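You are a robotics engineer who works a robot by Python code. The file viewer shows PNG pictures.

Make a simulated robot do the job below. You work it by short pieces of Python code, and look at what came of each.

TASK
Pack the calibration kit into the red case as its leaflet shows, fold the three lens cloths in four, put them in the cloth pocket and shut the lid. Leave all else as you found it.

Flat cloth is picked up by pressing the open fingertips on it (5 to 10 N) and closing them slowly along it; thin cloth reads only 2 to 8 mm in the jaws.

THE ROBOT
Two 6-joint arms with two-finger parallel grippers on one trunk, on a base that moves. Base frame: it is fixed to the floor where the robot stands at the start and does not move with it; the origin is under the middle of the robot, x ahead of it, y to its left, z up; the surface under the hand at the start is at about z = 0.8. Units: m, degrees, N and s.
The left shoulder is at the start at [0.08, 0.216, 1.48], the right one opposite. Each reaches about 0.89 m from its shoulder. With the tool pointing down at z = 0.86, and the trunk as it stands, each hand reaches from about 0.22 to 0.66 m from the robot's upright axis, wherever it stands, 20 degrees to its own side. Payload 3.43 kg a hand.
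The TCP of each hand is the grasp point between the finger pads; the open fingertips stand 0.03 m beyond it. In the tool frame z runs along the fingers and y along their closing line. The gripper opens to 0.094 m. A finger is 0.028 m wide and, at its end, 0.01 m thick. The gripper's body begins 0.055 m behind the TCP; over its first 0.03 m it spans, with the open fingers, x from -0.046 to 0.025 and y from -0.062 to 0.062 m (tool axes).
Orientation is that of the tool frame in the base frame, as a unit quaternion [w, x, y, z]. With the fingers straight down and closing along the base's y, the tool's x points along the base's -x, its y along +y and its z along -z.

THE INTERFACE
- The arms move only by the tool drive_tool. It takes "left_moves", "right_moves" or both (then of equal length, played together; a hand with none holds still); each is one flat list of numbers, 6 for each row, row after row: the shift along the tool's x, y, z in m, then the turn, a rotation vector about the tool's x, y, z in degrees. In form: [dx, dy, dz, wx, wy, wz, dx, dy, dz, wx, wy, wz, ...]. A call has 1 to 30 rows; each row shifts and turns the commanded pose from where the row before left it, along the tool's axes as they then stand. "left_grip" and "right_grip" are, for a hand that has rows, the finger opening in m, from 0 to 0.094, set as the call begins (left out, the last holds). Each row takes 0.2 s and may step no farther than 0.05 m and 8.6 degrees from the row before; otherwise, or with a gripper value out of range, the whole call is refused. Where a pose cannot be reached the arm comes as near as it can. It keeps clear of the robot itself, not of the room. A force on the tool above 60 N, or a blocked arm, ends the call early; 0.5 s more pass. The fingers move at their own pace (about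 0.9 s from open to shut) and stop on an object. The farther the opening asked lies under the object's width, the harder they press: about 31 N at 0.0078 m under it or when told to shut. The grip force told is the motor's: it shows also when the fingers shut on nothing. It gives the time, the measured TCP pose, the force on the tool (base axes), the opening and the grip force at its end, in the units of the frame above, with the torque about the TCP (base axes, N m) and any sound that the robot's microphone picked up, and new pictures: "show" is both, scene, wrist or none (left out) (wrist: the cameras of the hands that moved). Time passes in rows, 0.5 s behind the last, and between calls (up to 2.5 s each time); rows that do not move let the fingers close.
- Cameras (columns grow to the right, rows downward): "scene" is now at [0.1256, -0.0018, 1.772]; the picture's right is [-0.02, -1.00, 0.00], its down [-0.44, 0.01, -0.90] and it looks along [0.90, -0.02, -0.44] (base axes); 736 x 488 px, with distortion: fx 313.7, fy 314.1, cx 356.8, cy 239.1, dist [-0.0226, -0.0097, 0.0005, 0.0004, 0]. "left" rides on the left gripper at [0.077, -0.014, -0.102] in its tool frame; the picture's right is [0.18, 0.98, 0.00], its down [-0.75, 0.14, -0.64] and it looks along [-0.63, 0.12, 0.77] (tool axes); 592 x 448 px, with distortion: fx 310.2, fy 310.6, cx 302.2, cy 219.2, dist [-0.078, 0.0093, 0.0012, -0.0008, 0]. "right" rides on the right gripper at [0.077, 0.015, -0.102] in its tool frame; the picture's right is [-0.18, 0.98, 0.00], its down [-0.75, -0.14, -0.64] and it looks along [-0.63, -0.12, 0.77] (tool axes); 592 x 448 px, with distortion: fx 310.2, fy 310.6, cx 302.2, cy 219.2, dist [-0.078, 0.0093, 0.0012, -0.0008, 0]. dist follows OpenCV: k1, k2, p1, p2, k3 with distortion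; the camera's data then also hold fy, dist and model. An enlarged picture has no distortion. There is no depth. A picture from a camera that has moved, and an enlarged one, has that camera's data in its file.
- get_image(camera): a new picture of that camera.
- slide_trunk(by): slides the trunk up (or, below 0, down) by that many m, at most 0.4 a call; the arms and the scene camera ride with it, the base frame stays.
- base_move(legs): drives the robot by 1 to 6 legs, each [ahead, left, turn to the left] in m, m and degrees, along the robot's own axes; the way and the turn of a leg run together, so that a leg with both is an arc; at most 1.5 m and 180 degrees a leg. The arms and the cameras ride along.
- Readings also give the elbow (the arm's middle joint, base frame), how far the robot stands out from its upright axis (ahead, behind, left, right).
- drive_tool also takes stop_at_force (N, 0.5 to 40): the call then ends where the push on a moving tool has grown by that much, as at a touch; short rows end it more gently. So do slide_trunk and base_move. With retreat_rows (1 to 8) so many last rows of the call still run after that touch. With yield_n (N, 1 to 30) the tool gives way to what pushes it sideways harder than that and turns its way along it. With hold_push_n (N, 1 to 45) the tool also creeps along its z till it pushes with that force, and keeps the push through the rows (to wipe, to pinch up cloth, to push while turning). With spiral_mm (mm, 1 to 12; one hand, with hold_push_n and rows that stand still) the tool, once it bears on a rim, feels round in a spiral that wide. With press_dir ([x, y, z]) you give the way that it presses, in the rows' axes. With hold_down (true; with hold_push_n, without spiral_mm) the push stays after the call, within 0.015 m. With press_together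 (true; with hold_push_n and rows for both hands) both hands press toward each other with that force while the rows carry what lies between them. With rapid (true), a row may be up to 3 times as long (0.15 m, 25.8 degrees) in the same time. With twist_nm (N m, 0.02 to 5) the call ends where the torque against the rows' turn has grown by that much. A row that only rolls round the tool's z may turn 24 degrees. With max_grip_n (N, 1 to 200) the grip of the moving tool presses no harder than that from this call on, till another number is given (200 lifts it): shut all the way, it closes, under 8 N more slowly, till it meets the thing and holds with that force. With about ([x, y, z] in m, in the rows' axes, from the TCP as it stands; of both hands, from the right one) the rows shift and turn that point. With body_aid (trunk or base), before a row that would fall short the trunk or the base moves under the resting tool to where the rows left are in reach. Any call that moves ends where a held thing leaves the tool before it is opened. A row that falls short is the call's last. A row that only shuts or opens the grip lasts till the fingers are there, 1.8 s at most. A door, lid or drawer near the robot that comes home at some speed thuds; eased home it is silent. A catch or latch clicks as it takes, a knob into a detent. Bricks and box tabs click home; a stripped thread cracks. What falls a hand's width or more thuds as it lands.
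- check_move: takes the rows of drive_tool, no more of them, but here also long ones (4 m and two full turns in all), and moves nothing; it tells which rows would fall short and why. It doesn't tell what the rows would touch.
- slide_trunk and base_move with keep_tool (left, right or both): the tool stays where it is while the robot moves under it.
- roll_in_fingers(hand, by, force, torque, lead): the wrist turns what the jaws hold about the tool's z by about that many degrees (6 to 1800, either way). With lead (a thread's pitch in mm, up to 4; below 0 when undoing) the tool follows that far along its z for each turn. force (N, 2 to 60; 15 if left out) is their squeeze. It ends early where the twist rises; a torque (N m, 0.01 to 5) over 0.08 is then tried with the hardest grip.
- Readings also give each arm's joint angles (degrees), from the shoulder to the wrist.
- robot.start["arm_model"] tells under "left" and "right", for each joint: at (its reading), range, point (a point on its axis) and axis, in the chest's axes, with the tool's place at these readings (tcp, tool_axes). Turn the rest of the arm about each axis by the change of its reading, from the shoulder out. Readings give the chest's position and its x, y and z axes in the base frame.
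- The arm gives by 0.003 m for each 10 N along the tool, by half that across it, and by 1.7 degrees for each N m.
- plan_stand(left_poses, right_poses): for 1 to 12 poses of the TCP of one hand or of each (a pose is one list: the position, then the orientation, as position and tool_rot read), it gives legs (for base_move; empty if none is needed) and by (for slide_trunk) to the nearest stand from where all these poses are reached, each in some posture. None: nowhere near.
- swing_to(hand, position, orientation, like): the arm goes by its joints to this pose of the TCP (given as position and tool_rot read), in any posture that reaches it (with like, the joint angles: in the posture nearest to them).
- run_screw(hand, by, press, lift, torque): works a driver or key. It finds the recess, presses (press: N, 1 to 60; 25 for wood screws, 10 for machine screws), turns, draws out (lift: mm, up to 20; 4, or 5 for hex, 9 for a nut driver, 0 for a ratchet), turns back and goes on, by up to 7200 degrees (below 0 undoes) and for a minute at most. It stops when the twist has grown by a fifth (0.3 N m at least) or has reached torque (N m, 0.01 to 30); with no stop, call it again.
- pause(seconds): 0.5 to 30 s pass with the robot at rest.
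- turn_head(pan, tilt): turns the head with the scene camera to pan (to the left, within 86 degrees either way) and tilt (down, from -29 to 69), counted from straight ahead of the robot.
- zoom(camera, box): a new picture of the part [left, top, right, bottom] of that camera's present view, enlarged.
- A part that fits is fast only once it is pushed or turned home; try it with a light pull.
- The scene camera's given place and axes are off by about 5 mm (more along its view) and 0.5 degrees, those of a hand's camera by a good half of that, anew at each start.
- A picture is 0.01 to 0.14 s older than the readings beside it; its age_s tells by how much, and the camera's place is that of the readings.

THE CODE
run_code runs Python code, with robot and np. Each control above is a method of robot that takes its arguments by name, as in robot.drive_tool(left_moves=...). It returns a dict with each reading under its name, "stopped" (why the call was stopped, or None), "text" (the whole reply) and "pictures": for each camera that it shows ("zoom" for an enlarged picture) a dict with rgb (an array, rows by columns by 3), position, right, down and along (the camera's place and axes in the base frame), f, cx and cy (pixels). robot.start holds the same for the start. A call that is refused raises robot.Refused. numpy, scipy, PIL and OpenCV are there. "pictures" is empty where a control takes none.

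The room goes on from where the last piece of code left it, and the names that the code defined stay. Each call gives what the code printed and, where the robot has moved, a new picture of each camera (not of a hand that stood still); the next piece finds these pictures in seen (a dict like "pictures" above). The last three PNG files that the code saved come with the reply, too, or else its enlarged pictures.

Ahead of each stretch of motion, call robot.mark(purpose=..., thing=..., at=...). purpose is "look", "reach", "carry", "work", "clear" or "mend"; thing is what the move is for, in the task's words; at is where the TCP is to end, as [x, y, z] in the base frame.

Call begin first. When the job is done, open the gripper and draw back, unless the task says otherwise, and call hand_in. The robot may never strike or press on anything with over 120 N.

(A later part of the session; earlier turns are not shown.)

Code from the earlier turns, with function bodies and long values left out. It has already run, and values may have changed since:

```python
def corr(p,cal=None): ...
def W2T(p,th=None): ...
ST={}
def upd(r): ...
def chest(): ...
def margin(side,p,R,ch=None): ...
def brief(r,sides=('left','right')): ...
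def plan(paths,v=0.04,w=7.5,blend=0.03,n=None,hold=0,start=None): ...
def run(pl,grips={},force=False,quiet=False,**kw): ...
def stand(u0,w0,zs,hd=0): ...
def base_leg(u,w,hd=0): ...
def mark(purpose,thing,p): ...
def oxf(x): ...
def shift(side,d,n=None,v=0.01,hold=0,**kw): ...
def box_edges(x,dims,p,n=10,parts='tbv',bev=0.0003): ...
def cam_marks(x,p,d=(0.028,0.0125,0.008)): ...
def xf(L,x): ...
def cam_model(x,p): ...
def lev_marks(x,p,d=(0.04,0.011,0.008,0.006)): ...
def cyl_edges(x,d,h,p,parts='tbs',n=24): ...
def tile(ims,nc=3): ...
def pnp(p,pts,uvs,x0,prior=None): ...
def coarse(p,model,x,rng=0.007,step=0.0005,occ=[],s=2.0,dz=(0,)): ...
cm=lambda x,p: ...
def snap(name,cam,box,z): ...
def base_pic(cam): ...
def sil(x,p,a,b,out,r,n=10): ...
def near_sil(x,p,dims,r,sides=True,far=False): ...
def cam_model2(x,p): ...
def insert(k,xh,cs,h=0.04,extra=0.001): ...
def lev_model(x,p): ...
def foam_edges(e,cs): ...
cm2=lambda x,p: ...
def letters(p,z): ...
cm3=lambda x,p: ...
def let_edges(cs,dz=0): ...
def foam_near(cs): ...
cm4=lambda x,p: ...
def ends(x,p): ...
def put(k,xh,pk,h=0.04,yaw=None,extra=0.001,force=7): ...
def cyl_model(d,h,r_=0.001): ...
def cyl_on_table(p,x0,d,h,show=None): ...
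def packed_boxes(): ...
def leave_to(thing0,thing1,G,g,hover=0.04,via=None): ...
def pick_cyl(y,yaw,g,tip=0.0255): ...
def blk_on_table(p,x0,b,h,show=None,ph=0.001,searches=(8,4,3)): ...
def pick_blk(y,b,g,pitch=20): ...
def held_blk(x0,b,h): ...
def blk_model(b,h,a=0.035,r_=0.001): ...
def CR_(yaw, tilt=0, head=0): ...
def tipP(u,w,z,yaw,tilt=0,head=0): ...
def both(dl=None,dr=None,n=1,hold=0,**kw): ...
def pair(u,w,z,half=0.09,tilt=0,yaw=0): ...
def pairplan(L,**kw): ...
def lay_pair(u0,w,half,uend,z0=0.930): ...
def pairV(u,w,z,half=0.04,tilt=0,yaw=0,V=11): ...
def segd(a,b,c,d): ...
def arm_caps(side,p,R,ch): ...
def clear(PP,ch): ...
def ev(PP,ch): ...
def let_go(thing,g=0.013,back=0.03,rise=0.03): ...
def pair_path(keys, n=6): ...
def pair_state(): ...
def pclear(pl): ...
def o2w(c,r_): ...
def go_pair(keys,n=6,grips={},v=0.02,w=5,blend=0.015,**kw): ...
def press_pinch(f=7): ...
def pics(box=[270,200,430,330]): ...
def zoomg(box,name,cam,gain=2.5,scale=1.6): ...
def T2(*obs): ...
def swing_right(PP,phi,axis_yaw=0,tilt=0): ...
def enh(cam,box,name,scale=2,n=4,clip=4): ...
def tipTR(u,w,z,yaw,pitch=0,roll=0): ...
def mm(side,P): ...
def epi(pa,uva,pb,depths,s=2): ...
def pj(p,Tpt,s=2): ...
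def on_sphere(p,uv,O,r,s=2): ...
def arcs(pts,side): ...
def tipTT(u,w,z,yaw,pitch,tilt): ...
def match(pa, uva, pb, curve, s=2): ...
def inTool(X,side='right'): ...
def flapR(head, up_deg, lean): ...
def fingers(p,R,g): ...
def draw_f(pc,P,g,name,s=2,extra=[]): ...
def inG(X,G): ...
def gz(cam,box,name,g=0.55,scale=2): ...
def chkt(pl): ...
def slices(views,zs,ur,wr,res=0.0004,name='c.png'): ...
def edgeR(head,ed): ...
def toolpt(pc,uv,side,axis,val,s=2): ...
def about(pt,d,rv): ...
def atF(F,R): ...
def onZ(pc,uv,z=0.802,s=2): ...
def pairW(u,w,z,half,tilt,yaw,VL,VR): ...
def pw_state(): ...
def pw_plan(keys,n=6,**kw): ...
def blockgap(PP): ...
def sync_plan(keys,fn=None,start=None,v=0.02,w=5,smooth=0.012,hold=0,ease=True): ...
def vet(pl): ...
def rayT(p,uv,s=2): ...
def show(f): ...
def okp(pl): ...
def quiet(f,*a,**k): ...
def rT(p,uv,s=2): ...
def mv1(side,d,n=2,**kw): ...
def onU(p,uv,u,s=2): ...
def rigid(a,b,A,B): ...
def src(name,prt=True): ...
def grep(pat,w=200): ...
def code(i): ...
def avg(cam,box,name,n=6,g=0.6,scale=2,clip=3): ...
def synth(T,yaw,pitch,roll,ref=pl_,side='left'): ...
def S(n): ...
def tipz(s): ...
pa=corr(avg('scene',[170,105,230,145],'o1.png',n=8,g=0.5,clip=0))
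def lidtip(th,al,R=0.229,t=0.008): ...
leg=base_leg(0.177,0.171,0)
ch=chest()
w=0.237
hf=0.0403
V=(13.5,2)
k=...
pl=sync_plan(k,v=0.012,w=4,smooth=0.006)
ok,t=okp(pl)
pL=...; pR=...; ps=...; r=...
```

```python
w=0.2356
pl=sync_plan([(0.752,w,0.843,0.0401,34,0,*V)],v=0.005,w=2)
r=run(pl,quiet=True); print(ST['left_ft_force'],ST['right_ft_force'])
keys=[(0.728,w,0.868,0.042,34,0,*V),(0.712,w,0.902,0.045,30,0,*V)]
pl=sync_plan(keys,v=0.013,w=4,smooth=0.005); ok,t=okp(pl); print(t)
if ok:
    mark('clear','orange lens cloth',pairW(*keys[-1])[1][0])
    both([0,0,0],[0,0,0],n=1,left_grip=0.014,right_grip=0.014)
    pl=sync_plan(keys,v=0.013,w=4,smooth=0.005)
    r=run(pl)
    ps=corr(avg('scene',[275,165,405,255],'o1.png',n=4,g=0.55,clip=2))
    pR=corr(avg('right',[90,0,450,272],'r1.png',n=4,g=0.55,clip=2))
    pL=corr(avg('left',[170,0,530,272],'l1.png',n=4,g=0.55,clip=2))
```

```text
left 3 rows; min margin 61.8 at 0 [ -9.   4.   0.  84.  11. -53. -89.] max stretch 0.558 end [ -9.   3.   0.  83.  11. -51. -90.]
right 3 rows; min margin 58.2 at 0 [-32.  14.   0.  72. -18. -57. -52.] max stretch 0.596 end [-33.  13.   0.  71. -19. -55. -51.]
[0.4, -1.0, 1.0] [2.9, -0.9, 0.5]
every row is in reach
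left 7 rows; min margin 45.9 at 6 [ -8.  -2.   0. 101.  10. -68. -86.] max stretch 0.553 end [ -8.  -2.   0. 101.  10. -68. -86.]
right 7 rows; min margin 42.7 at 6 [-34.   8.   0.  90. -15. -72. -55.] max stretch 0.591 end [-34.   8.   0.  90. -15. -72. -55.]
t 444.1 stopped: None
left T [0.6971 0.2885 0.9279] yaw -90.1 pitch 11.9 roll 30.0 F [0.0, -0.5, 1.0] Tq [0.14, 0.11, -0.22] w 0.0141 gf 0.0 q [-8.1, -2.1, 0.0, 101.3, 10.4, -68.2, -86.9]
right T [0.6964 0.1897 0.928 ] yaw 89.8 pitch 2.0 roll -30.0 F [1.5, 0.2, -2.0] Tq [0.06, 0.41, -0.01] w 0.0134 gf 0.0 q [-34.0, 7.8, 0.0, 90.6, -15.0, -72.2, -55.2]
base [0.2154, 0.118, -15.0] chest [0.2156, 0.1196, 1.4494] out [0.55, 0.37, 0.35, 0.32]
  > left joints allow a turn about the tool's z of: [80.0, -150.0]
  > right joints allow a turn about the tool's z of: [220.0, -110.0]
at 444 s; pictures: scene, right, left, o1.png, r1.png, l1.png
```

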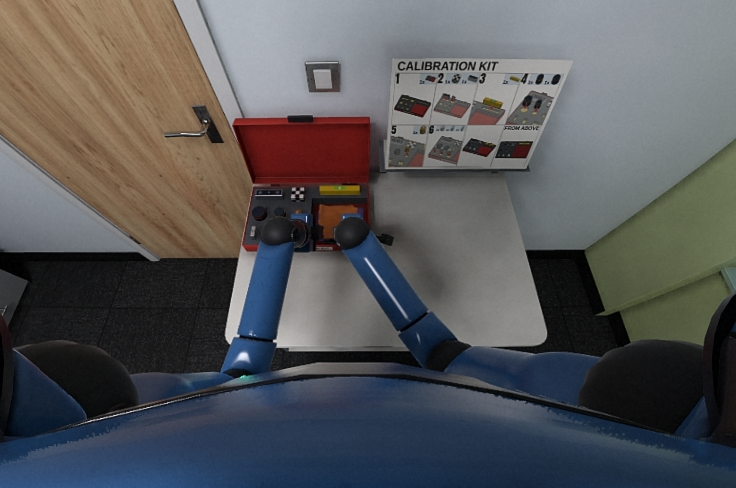

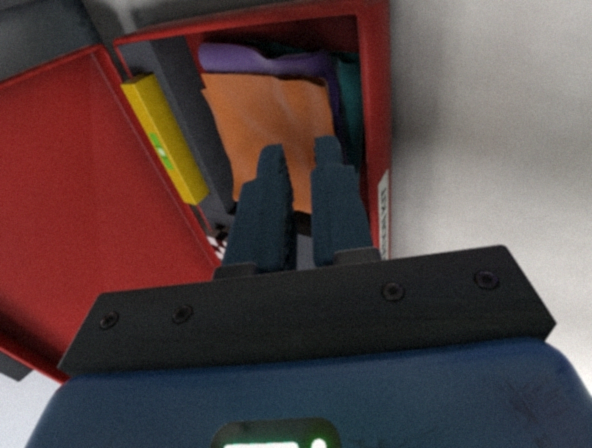

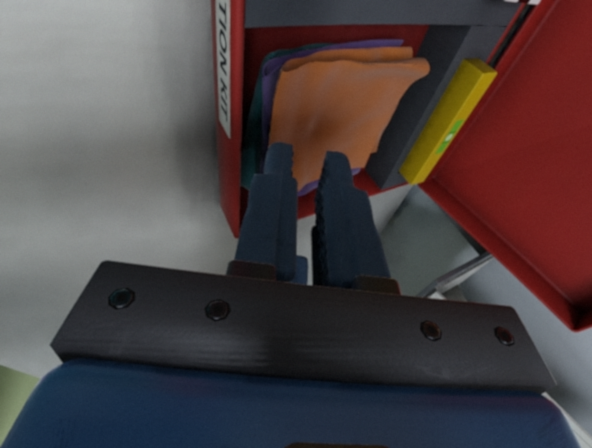

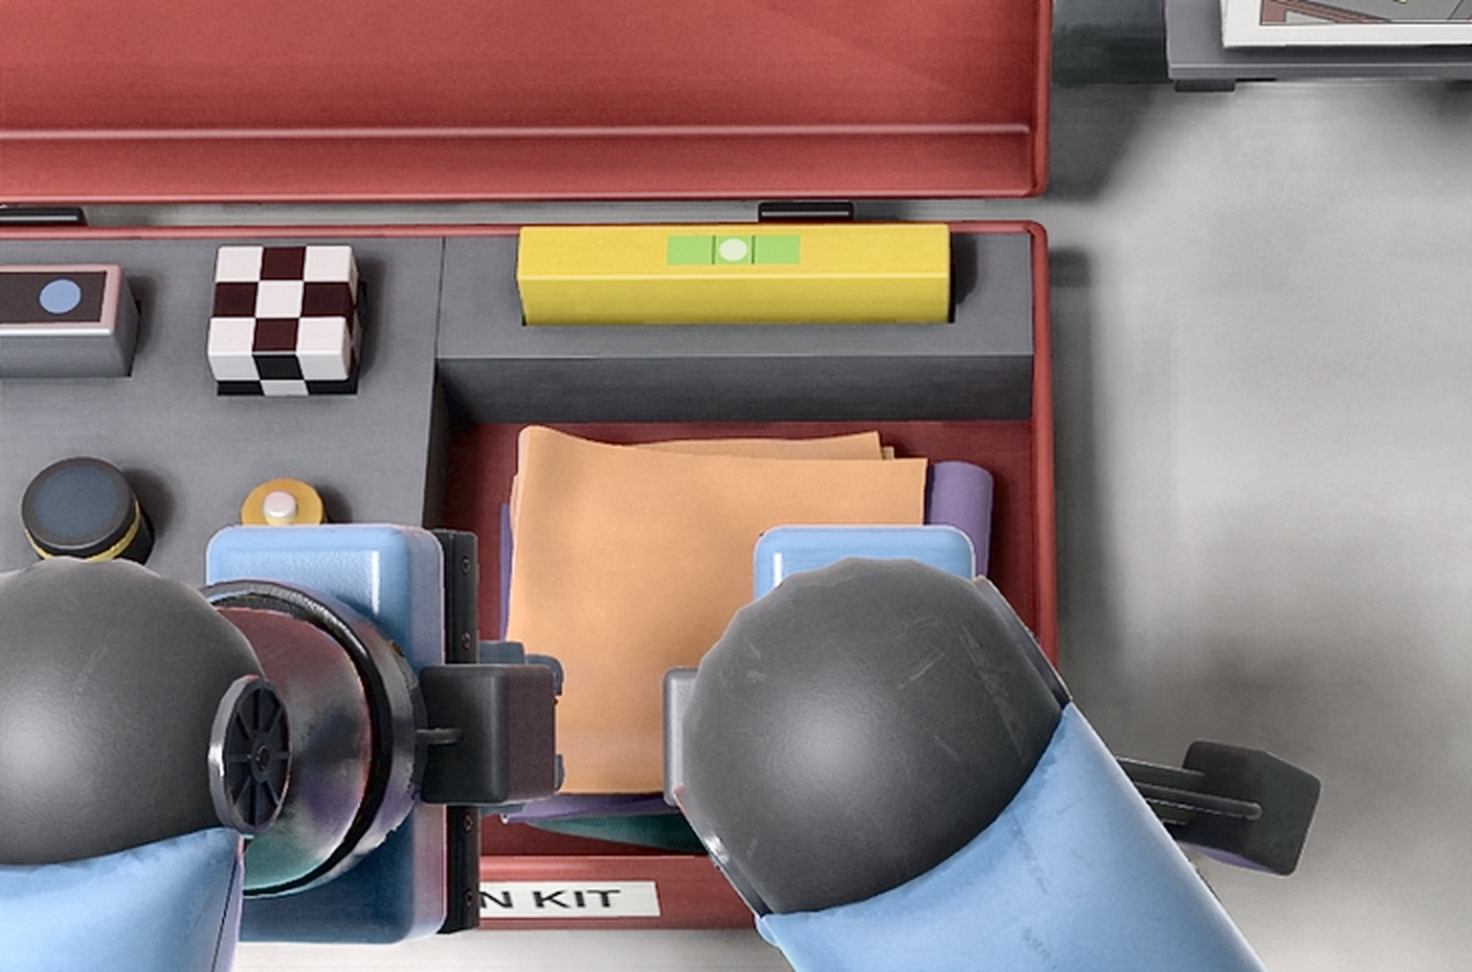

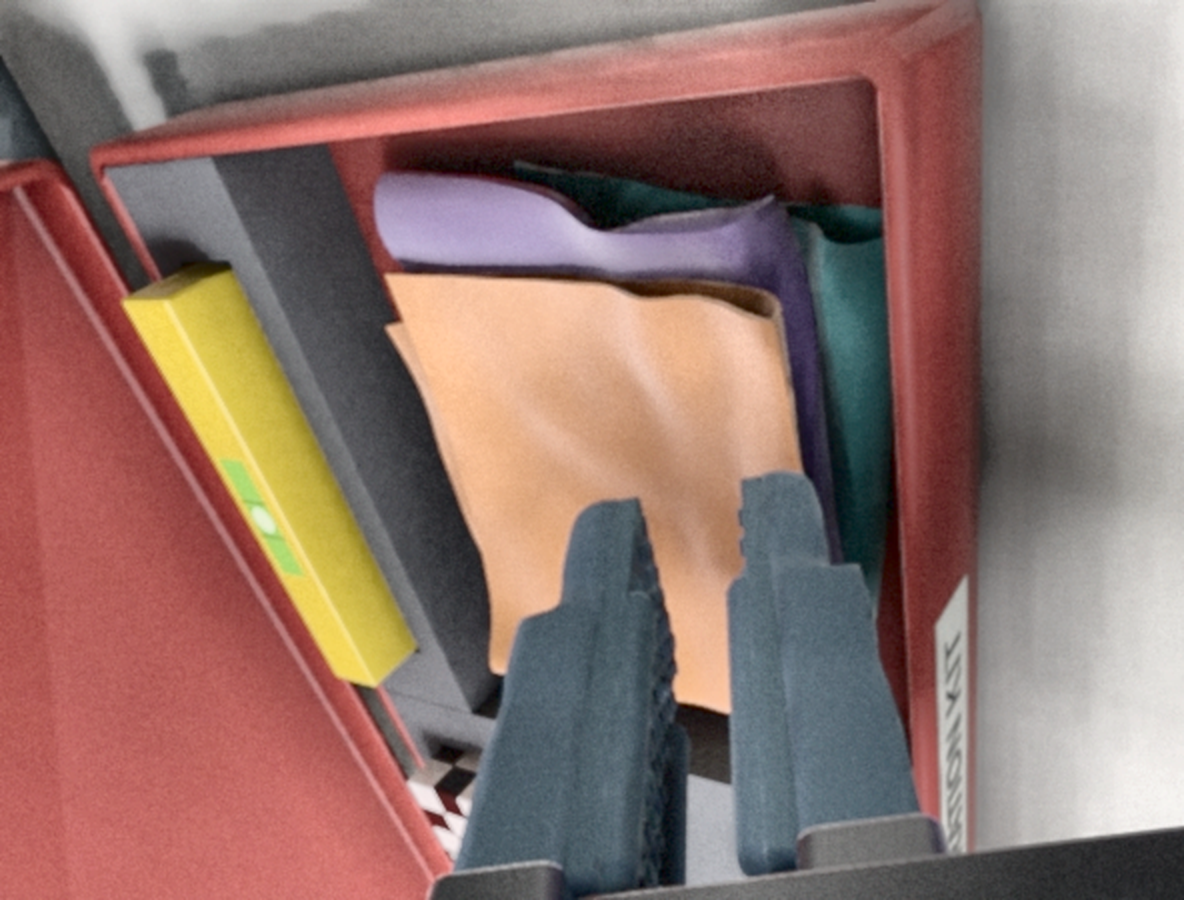

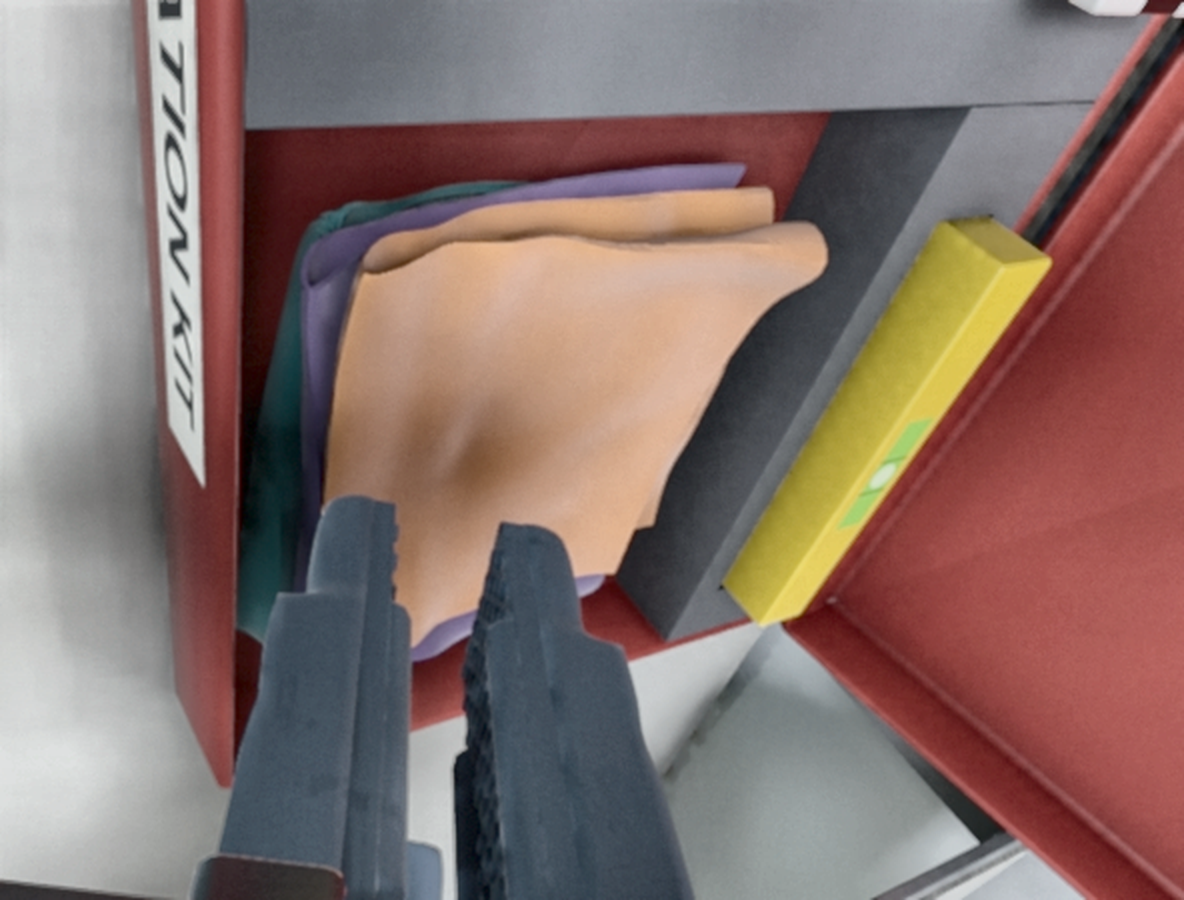

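```python
ps=corr(avg('scene',[222,105,392,218],'o1.png',n=6,g=0.55,clip=2))
pR=corr(avg('right',[0,0,300,400],'r1.png',n=8,g=0.5,clip=2))
pL=corr(avg('left',[370,0,592,350],'l1.png',n=8,g=0.5,clip=2))
print(pR['rgb'].shape,pL['rgb'].shape)
```

```text
(450, 592, 3) (450, 592, 3)
at 444 s; pictures: o1.png, r1.png, l1.png
```

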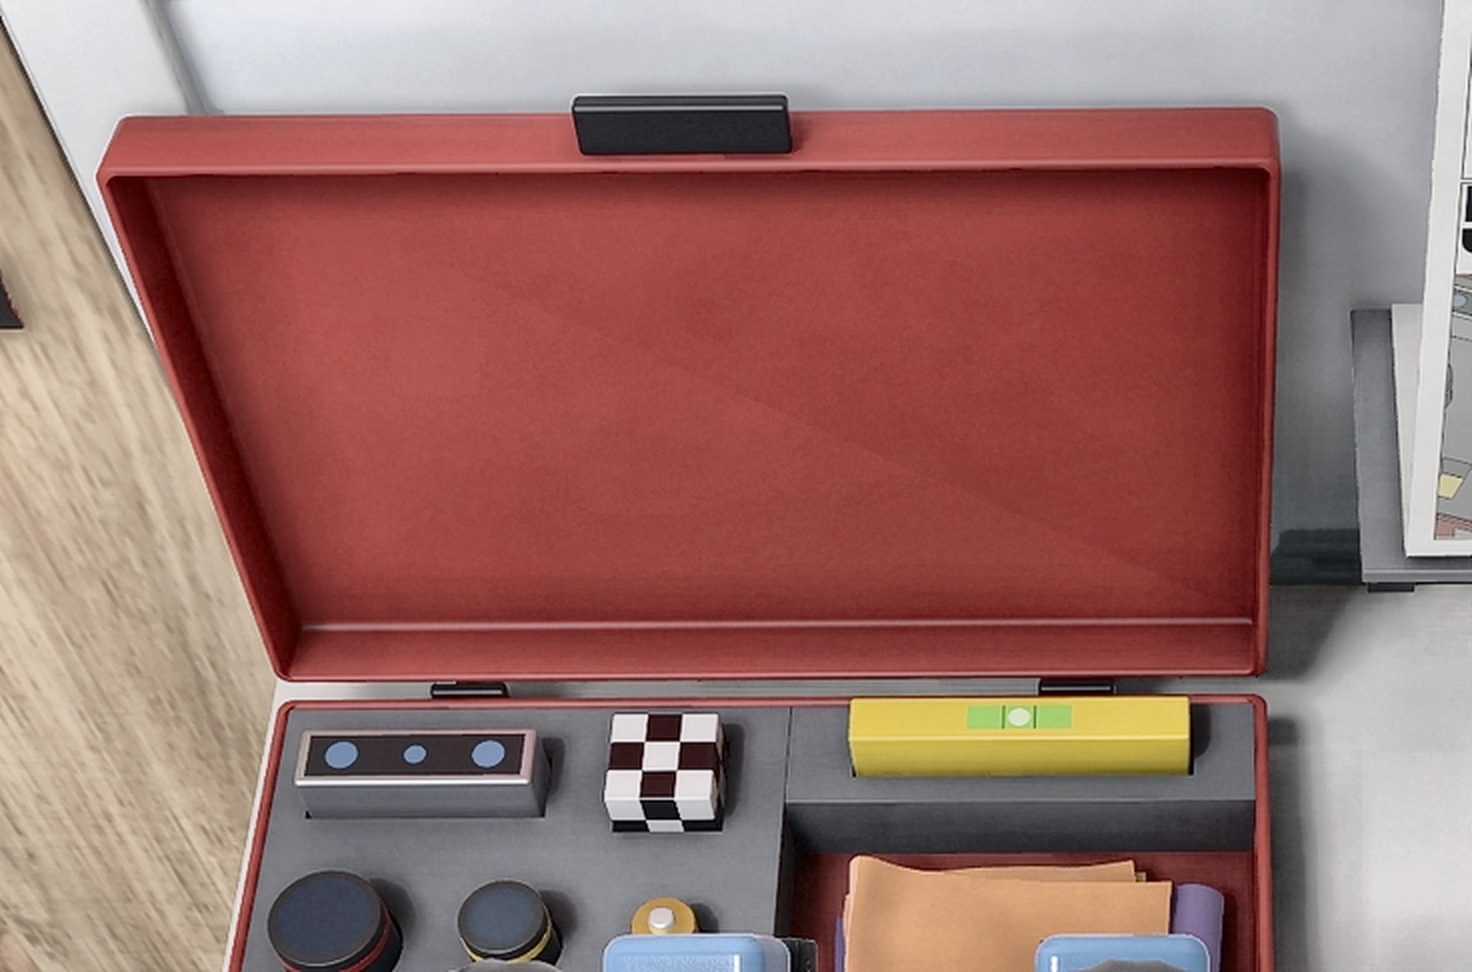

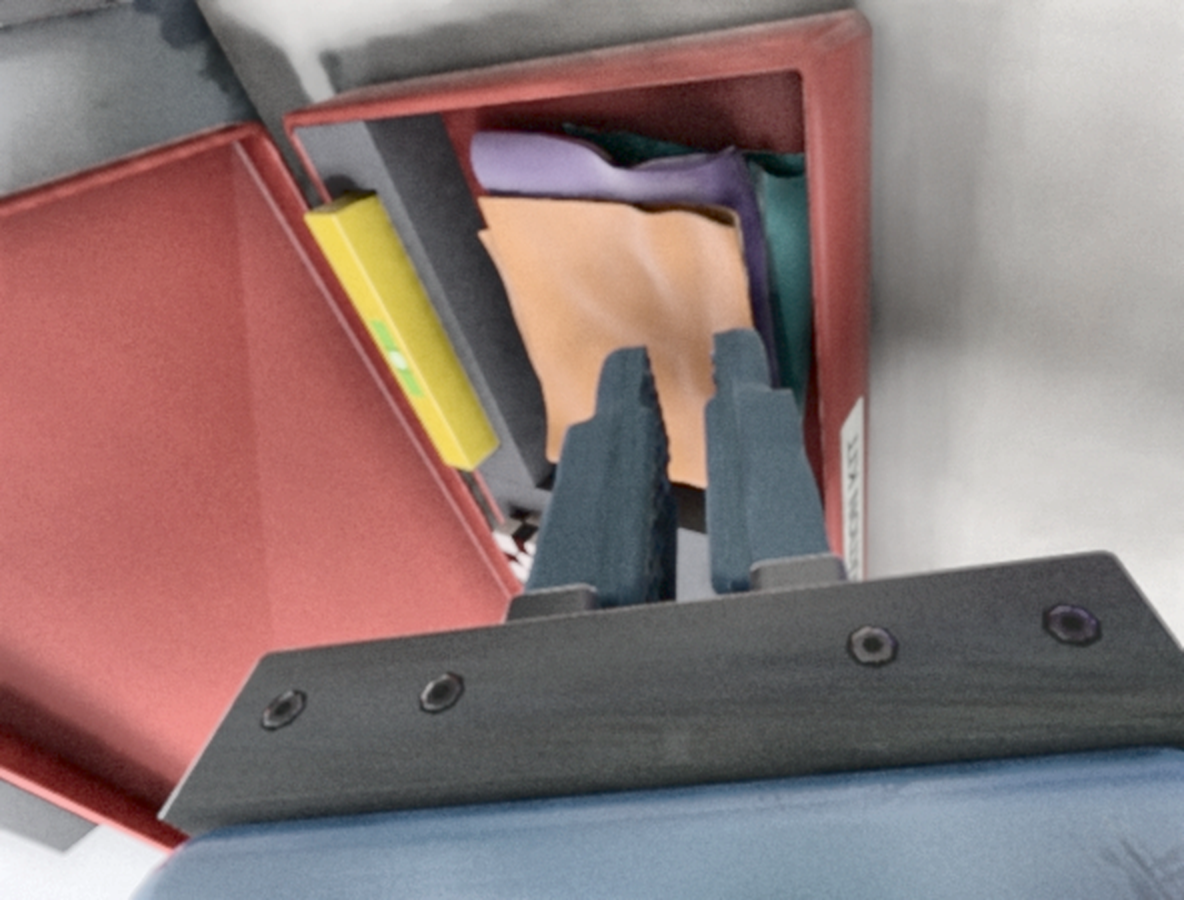

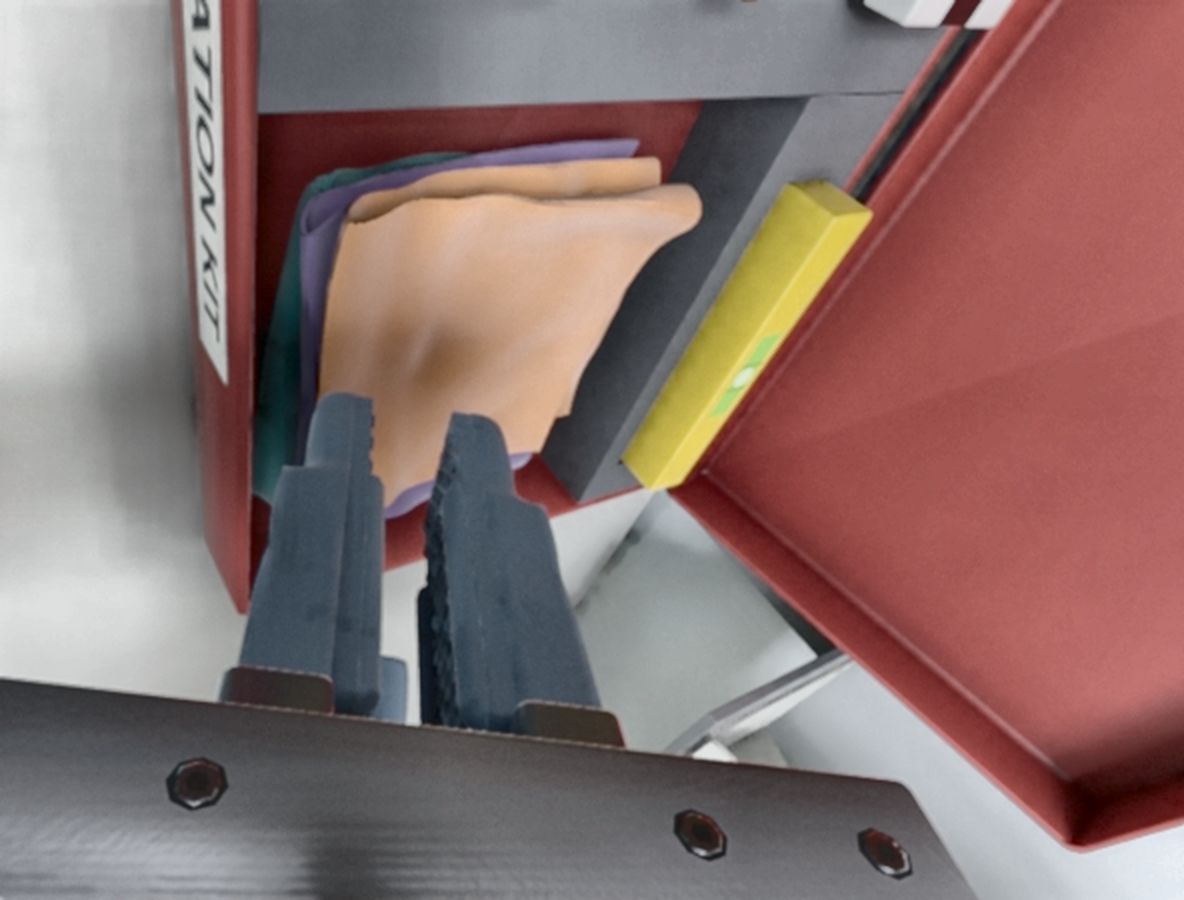

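```python
print('case far right inner rim corner',T2((ps,(1254,706),2),(pR,(294,127),2)))
print('case far right outer',T2((ps,(1263,697),2),(pR,(287,117),2)))
print('lid bottom right inner rim',T2((ps,(1254,669),2),(pR,(236,140),2)))
print('lid bottom right outer rim',T2((ps,(1264,677),2),(pR,(253,126),2)))
print('lid bottom right inner back corner',T2((ps,(1251,622),2),(pL,(707,471),2)))
print('lid top right inner rim',T2((ps,(1268,171),2),(pL,(1076,842),2)))
print('lid top right outer rim',T2((ps,(1277,163),2),(pL,(1077,851),2)))
print('tab front top left',T2((ps,(574,106),2),(pR,(64,852),2)))
print('near right inner rim',T2((pR,(803,73),2),(pL,(253,603),2)))
print('level top corners',T2((ps,(1189,736),2),(pR,(338,213),2)),T2((ps,(1190,699),2),(pR,(306,214),2)),T2((ps,(850,700),2),(pL,(872,212),2)))
print('hinge',[onZ(ps,uv,0.845) for uv in[(1077,687),(468,691)]],[onZ(ps,uv,0.843) for uv in[(1254,706),(290,712)]])
```

```text
case far right inner rim corner (array([0.9178, 0.1387, 0.8428]), array([0.8, 0.8]))
case far right outer (array([0.9244, 0.1353, 0.8398]), array([0.4, 0.4]))
lid bottom right inner rim (array([0.9182, 0.1378, 0.8661]), array([2.2, 2.2]))
lid bottom right outer rim (array([0.9221, 0.1348, 0.8555]), array([1., 1.]))
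lid bottom right inner back corner (array([0.9583, 0.1406, 0.8453]), array([1.1, 1.1]))
lid top right inner rim (array([0.9688, 0.1397, 1.0632]), array([1.2, 1.2]))
lid top right outer rim (array([0.969 , 0.1369, 1.0664]), array([1.3, 1.3]))
tab front top left (array([0.9755, 0.3624, 1.0856]), array([1.3, 1.3]))
near right inner rim (array([0.7052, 0.1399, 0.8383]), array([0.2, 0.2]))
level top corners (array([0.8909, 0.165 , 0.8594]), array([0.1, 0.1])) (array([0.9056, 0.1642, 0.8634]), array([0.5, 0.5])) (array([0.9078, 0.2959, 0.8609]), array([0.2, 0.2]))
hinge [array([0.9256, 0.209 , 0.845 ]), array([0.9252, 0.4491, 0.845 ])] [array([0.9174, 0.1395, 0.843 ]), array([0.917 , 0.5188, 0.843 ])]
at 444 s; pictures: none, as the robot has not moved
```

```python
ch=chest()
Hu,Hz,wT=0.927,0.842,0.329
def L2T(th,r,t):
    a=np.radians(th); return np.array([Hu-r*np.cos(a)+t*np.sin(a),Hz+r*np.sin(a)+t*np.cos(a)])
def cage(th,al,r,t,w=None):
    u,z=L2T(th,r,t); return tipP(u,wT if w is None else w,z,-90,al)
tab=np.array([(0.228,0.002),(0.249,0.002),(0.249,0.010),(0.228,0.010)])
def gaps(th,al,r,t,g):
    rho=np.radians(al-(90-th)); d=np.array([-np.cos(rho),np.sin(rho)]); n=np.array([np.sin(rho),np.cos(rho)]); M=np.array([r,t])
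    def fin(sg): return np.array([M+sg*(g/2+a)*n-b*d for a in np.linspace(0,0.0105,8) for b in np.linspace(0,0.028,29)])
    def dist(P,lo,hi): return np.linalg.norm(np.maximum(0,np.maximum(np.array(lo)-P,P-np.array(hi))),axis=1).min()*1000
    B,F=fin(1),fin(-1)
    return 'rho %4.0f  back: tab %.1f wall %.1f | front: tab %.1f wall %.1f | overlap K %.1f J %.1f'%(np.degrees(rho),dist(B,tab[0],tab[2]),dist(B,(0.224,0),(0.228,0.032)),dist(F,tab[0],tab[2]),dist(F,(0.224,0),(0.228,0.032)),1000*d@(M-tab[2]),1000*d@(M-tab[1]))
path=[(100.6,25,0.236,0.0065,0.027),(88,25,0.236,0.004,0.027),(75,26,0.236,0.001,0.027),(60,32,0.236,0.003,0.027),(60,32,0.236,0.006,0.016),(40,48,0.236,0.006,0.016),(20,61,0.237,0.006,0.016),(0,70,0.238,0.0055,0.016)]
for p in path:
    m=margin('left',*cage(*p[:4]),ch); print(p,gaps(*p),np.round(m[2]),round(m[1],3))
```

```text
(100.6, 25, 0.236, 0.0065, 0.027) rho   36  back: tab 3.1 wall 15.9 | front: tab 6.5 wall 4.5 | overlap K 8.5 J 13.2 [ -5.  51.   0.  52.  -2. -78. -85.] 0.644
(88, 25, 0.236, 0.004, 0.027) rho   23  back: tab 2.9 wall 13.3 | front: tab 10.4 wall 8.9 | overlap K 9.6 J 12.7 [ -6.  40.   0.  73.  -2. -89. -85.] 0.59
(75, 26, 0.236, 0.001, 0.027) rho   11  back: tab 2.2 wall 10.6 | front: tab 14.3 wall 13.4 | overlap K 11.0 J 12.6 [ -6.  30.   0.  89.  -3. -94. -84.] 0.536
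(60, 32, 0.236, 0.003, 0.027) rho    2  back: tab 6.1 wall 8.5 | front: tab 12.5 wall 12.9 | overlap K 12.7 J 13.0 [ -8.  17.   0. 104.  -4. -89. -84.] 0.478
(60, 32, 0.236, 0.006, 0.016) rho    2  back: tab 3.6 wall 8.3 | front: tab 4.0 wall 8.0 | overlap K 12.9 J 13.1 [ -7.  18.   0. 104.  -4. -90. -84.] 0.48
(40, 48, 0.236, 0.006, 0.016) rho   -2  back: tab 4.0 wall 7.4 | front: tab 3.6 wall 8.5 | overlap K 13.1 J 12.9 [-10.  -4.   0. 113.  -9. -62. -79.] 0.437
(20, 61, 0.237, 0.006, 0.016) rho   -9  back: tab 3.9 wall 6.1 | front: tab 2.2 wall 10.4 | overlap K 12.5 J 11.2 [-13. -16.   0. 104. -24. -30. -63.] 0.477
(0, 70, 0.238, 0.0055, 0.016) rho  -20  back: tab 3.0 wall 3.7 | front: tab 1.0 wall 12.9 | overlap K 11.9 J 9.1 [ -15.  -15.    0.   81. -102.  -15.   18.] 0.565
at 444 s; pictures: none, as the robot has not moved
```

```python
c0=W2T(ch[0])
for zs in (1.449,1.40,1.36):
    c=stand(c0[0],c0[1],zs,-0.2)
    for wv in (0.329,0.345):
        print(zs,wv,[ (np.round(margin('left',*cage(*p,w=wv),c)[2][[4,5]]).tolist()) for p in [(100.6,25,0.236,0.0065),(60,32,0.236,0.006),(20,58,0.237,0.006),(10,62,0.238,0.006),(0,64,0.239,0.0055),(0,70,0.238,0.0055)]],round(margin('left',*cage(100.6,25,0.236,0.0065,w=wv),c)[1],3))
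for p in [(0,64,0.239,0.0055,0.017),(0,64,0.240,0.0055,0.017),(0,62,0.240,0.0055,0.018),(0,66,0.239,0.0055,0.016)]: print(p,gaps(*p))
```

```text
1.449 0.329 [[-2.0, -78.0], [-4.0, -90.0], [-20.0, -34.0], [-35.0, -22.0], [-61.0, -15.0], [-102.0, -15.0]] 0.643
1.449 0.345 [[-2.0, -79.0], [-3.0, -90.0], [-15.0, -33.0], [-27.0, -20.0], [-54.0, -12.0], [-108.0, -11.0]] 0.642
1.4 0.329 [[-2.0, -85.0], [-4.0, -98.0], [-16.0, -43.0], [-26.0, -30.0], [-40.0, -21.0], [-68.0, -15.0]] 0.632
1.4 0.345 [[-2.0, -86.0], [-3.0, -98.0], [-12.0, -42.0], [-19.0, -28.0], [-32.0, -18.0], [-63.0, -12.0]] 0.631
1.36 0.329 [[-2.0, -90.0], [-4.0, -104.0], [-14.0, -50.0], [-21.0, -36.0], [-31.0, -27.0], [-49.0, -19.0]] 0.626
1.36 0.345 [[-2.0, -91.0], [-3.0, -104.0], [-11.0, -49.0], [-16.0, -35.0], [-24.0, -25.0], [-41.0, -16.0]] 0.625
(0, 64, 0.239, 0.0055, 0.017) rho  -26  back: tab 3.1 wall 2.7 | front: tab 1.1 wall 14.9 | overlap K 11.0 J 7.5
(0, 64, 0.24, 0.0055, 0.017) rho  -26  back: tab 3.1 wall 3.7 | front: tab 1.5 wall 15.9 | overlap K 10.1 J 6.6
(0, 62, 0.24, 0.0055, 0.018) rho  -28  back: tab 3.4 wall 2.8 | front: tab 1.7 wall 16.4 | overlap K 10.1 J 6.3
(0, 66, 0.239, 0.0055, 0.016) rho  -24  back: tab 2.8 wall 3.5 | front: tab 0.8 wall 14.4 | overlap K 11.0 J 7.7
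at 444 s; pictures: none, as the robot has not moved
```

```python
M=L2T(100.6,0.236,0.0065); dv=np.array([np.sin(np.radians(25)),-np.cos(np.radians(25))]); pre=M-0.04*dv
pl=plan({'left':[tipTT(0.735,0.292,0.955,-90,10,29),tipTT(0.86,0.32,1.08,-90,3,26),tipP(pre[0],wT,pre[1],-90,25)],
         'right':[tipP(0.685,0.16,0.925,90,27),tipP(0.63,0.02,0.93,90,18)]},v=0.032,w=5,blend=0.03)
vet(pl); ok,t=okp(pl)
if ok:
    mark('reach','lid',cage(100.6,25,0.236,0.0065)[0])
    r=run(pl,grips={'left':0.028,'right':0.04})
    ps=corr(avg('scene',[225,95,425,260],'o1.png',n=4,g=0.6,clip=0))
    pL=corr(avg('left',[190,40,430,220],'l1.png',n=6,g=0.5,clip=2))
```

```text
arm clearance 0.049 wr-wr row 0
left 12 rows; min margin 19.9 at 7 [ -6.  30.   0.  92.   0. -95. -84.] max stretch 0.619 end [ -5.  49.   0.  63.  -2. -87. -85.]
right 12 rows; min margin 23.7 at 11 [-12.  -7.   0. 116.  -4. -91. -78.] max stretch 0.524 end [-12.  -7.   0. 116.  -4. -91. -78.]
every row is in reach
block gap 35
left 12 rows; min margin 19.9 at 7 [ -6.  30.   0.  92.   0. -95. -84.] max stretch 0.619 end [ -5.  49.   0.  63.  -2. -87. -85.]
right 12 rows; min margin 23.7 at 11 [-12.  -7.   0. 116.  -4. -91. -78.] max stretch 0.524 end [-12.  -7.   0. 116.  -4. -91. -78.]
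t 447.1 stopped: None
left T [0.9463 0.3289 1.1364] yaw -89.9 pitch -0.0 roll 25.1 F [1.3, -0.4, 0.5] Tq [0.05, 0.18, -0.11] w 0.0279 gf 0.0 q [-5.4, 48.6, 0.0, 63.5, -2.4, -87.1, -84.9]
right T [0.6212 0.0191 0.9595] yaw 90.2 pitch -0.1 roll -17.8 F [2.4, 0.6, -1.3] Tq [-0.05, 0.45, 0.08] w 0.0405 gf 0.0 q [-12.1, -6.4, 0.0, 115.6, -3.7, -91.8, -78.8]
base [0.2153, 0.118, -15.0] chest [0.2151, 0.1198, 1.4494] out [0.8, 0.37, 0.35, 0.32]
  > left joints allow a turn about the tool's z of: [80.0, -250.0]
  > right joints allow a turn about the tool's z of: [250.0, -90.0]
at 447 s; pictures: scene, right, left, o1.png, l1.png
```

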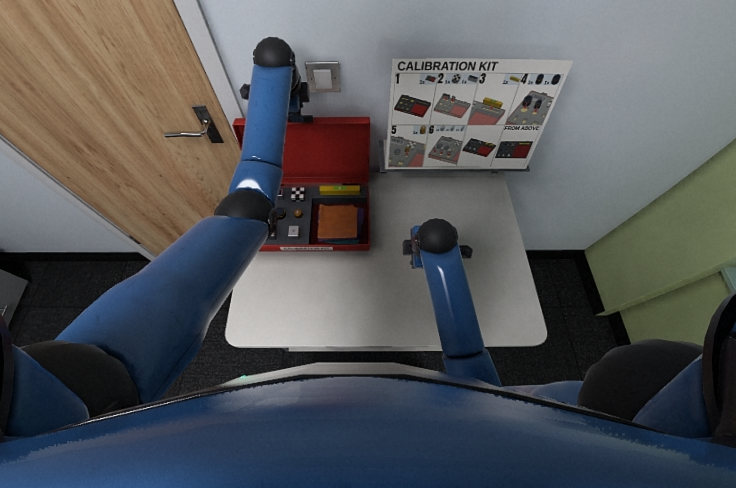

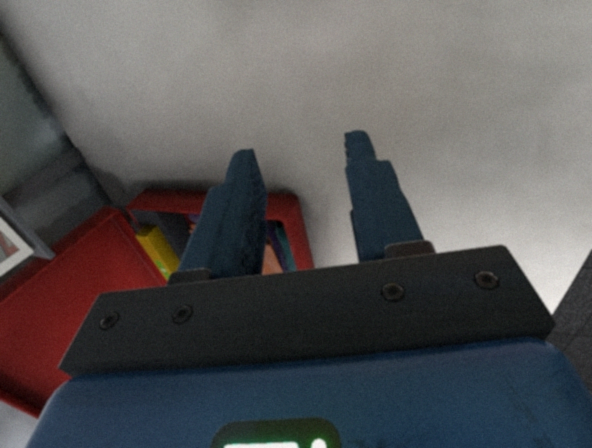

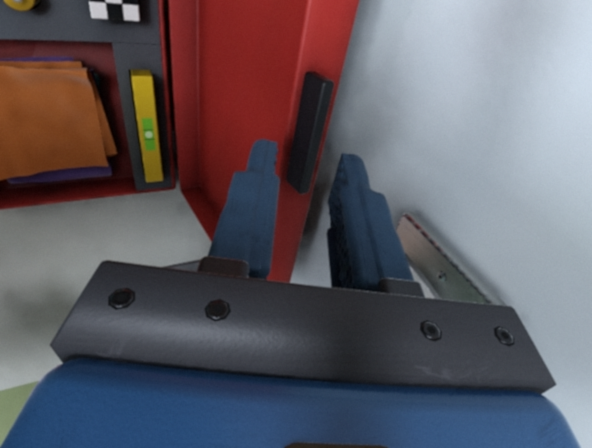

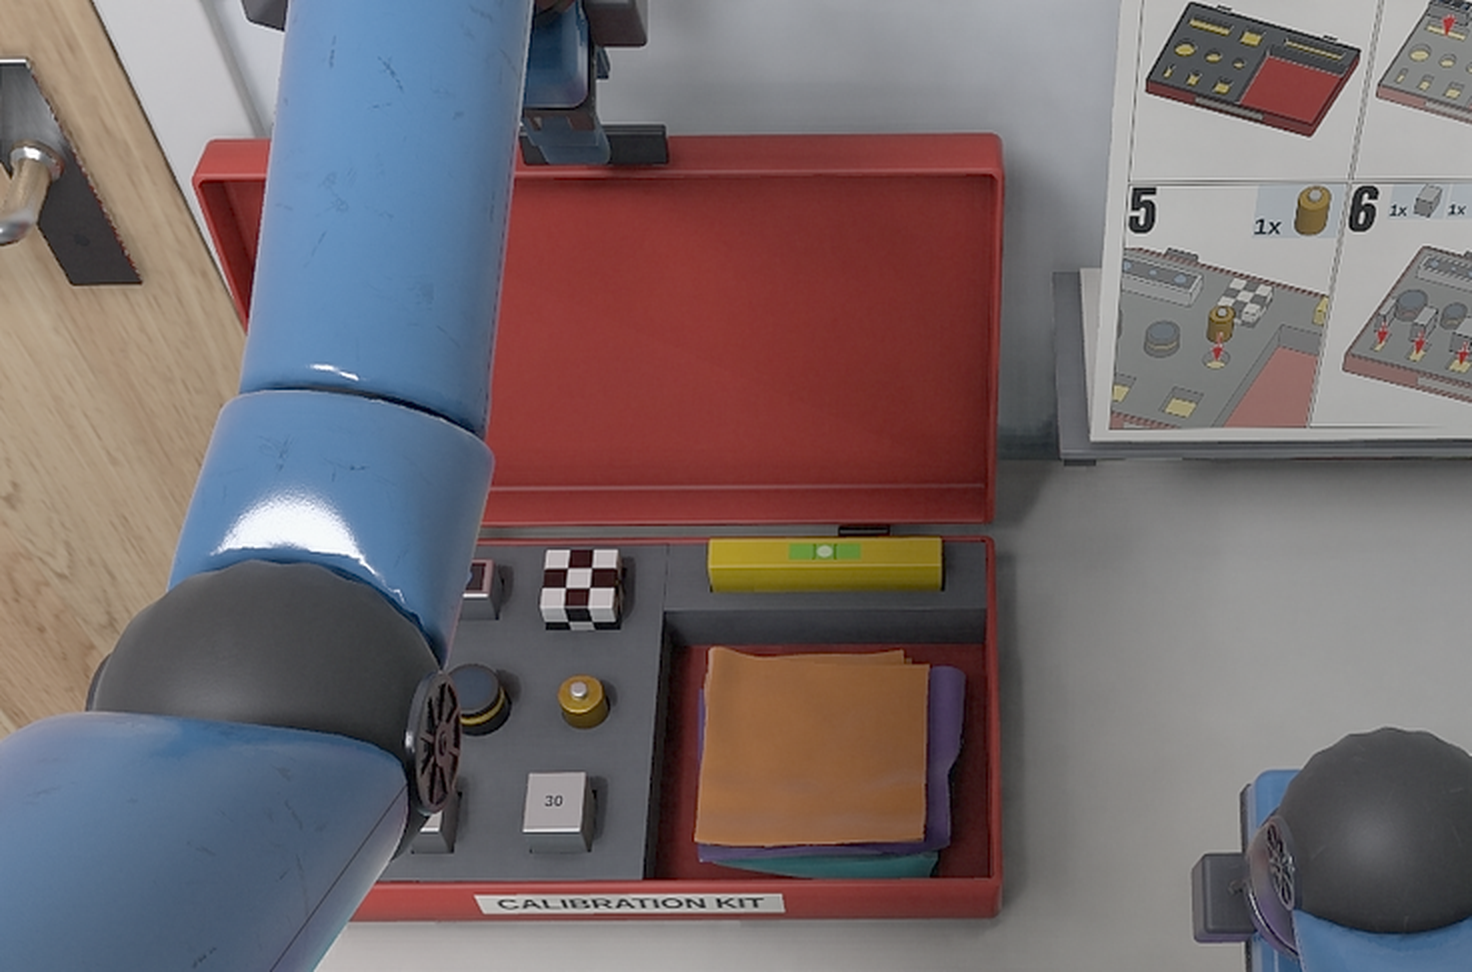

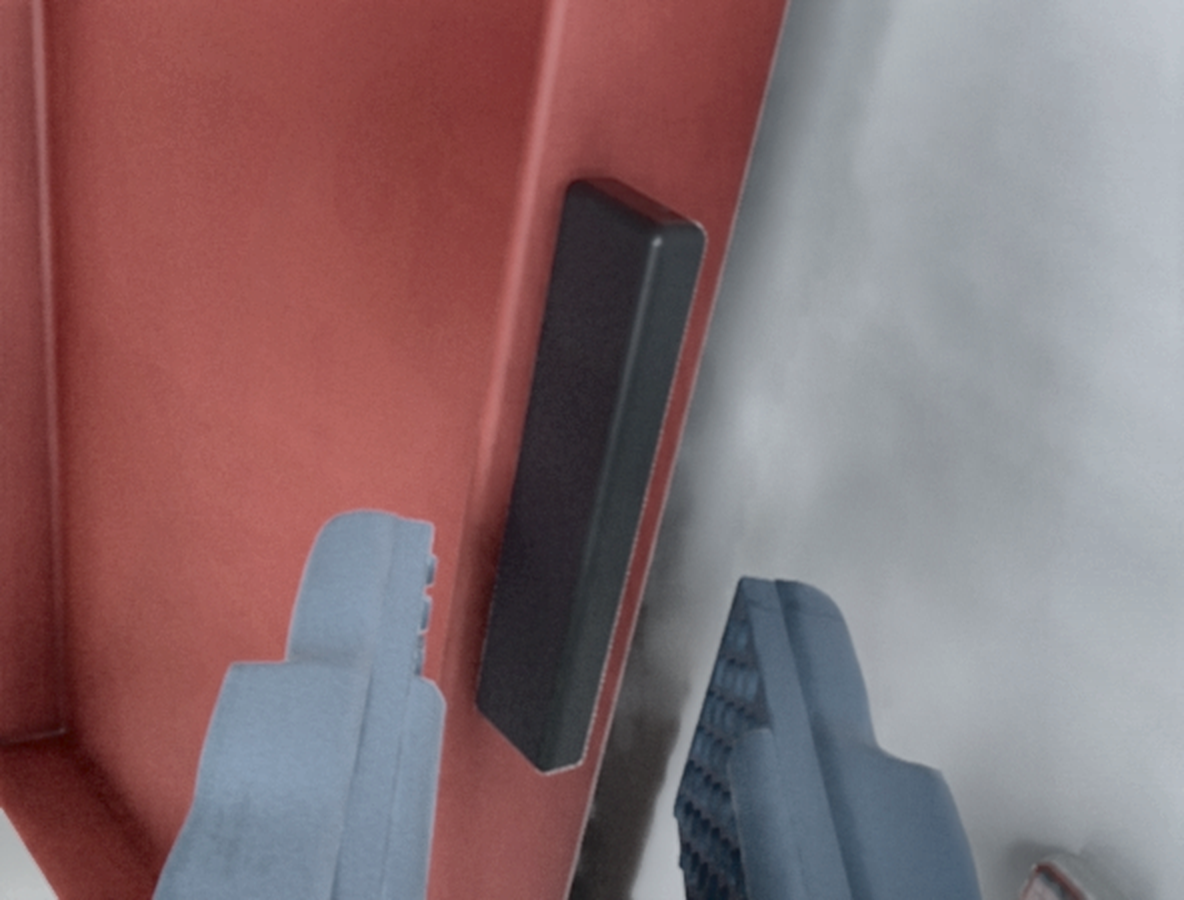

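```python
def onW(p,uv,w,s=2):
    o,d=rT(p,uv,s); return (o+d*(w-o[1])/d[1]).round(4)
print(W2T(pL['position']))
for n,a,b in [('top front',(653,236),(543,773)),('top back',(708,231),(584,764)),('bottom front',(566,183),(476,708))]:
    print(n,onW(pL,a,0.3635),onW(pL,b,0.2935))
    o,d1=rT(pL,a,2);_,d2=rT(pL,b,2)
    x=np.linalg.lstsq(np.c_[d1,-d2],np.array([0,0.07,0]),rcond=None)[0]; print('    by length',(o+d1*x[0]).round(4),(o+d2*x[1]).round(4))
print('scene',T2((ps,(665,133),2),(pL,(543,773),2)),T2((ps,(668,163),2),(pL,(476,708),2)))
print('rim',onZ(pL,(487,420),1.066),'back edge',onZ(pL,(690,410),1.060))
pz=avg('scene',[490,135,540,168],'o2.png',n=6,g=0.6,clip=0)
pz=avg('scene',[385,55,575,175],'o3.png',n=6,g=0.7,clip=0)
```

```text
[0.8893 0.4067 1.2205]
top front [0.9754 0.3635 1.0813] [0.9763 0.2935 1.0814]
    by length [0.9758 0.3633 1.0807] [0.9764 0.2933 1.0812]
top back [0.9838 0.3635 1.0786] [0.983  0.2935 1.0805]
    by length [0.982  0.3643 1.0813] [0.9823 0.2943 1.0815]
bottom front [0.9731 0.3635 1.0647] [0.9733 0.2935 1.0651]
    by length [0.9729 0.3636 1.0651] [0.9732 0.2936 1.0652]
scene (array([0.975 , 0.2953, 1.0837]), array([0.3, 0.3])) (array([0.9718, 0.2957, 1.0686]), array([0.5, 0.5]))
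rim [0.9673 0.3366 1.066 ] back edge [1.    0.335 1.06 ]
at 447 s; pictures: o2.png, o3.png
```

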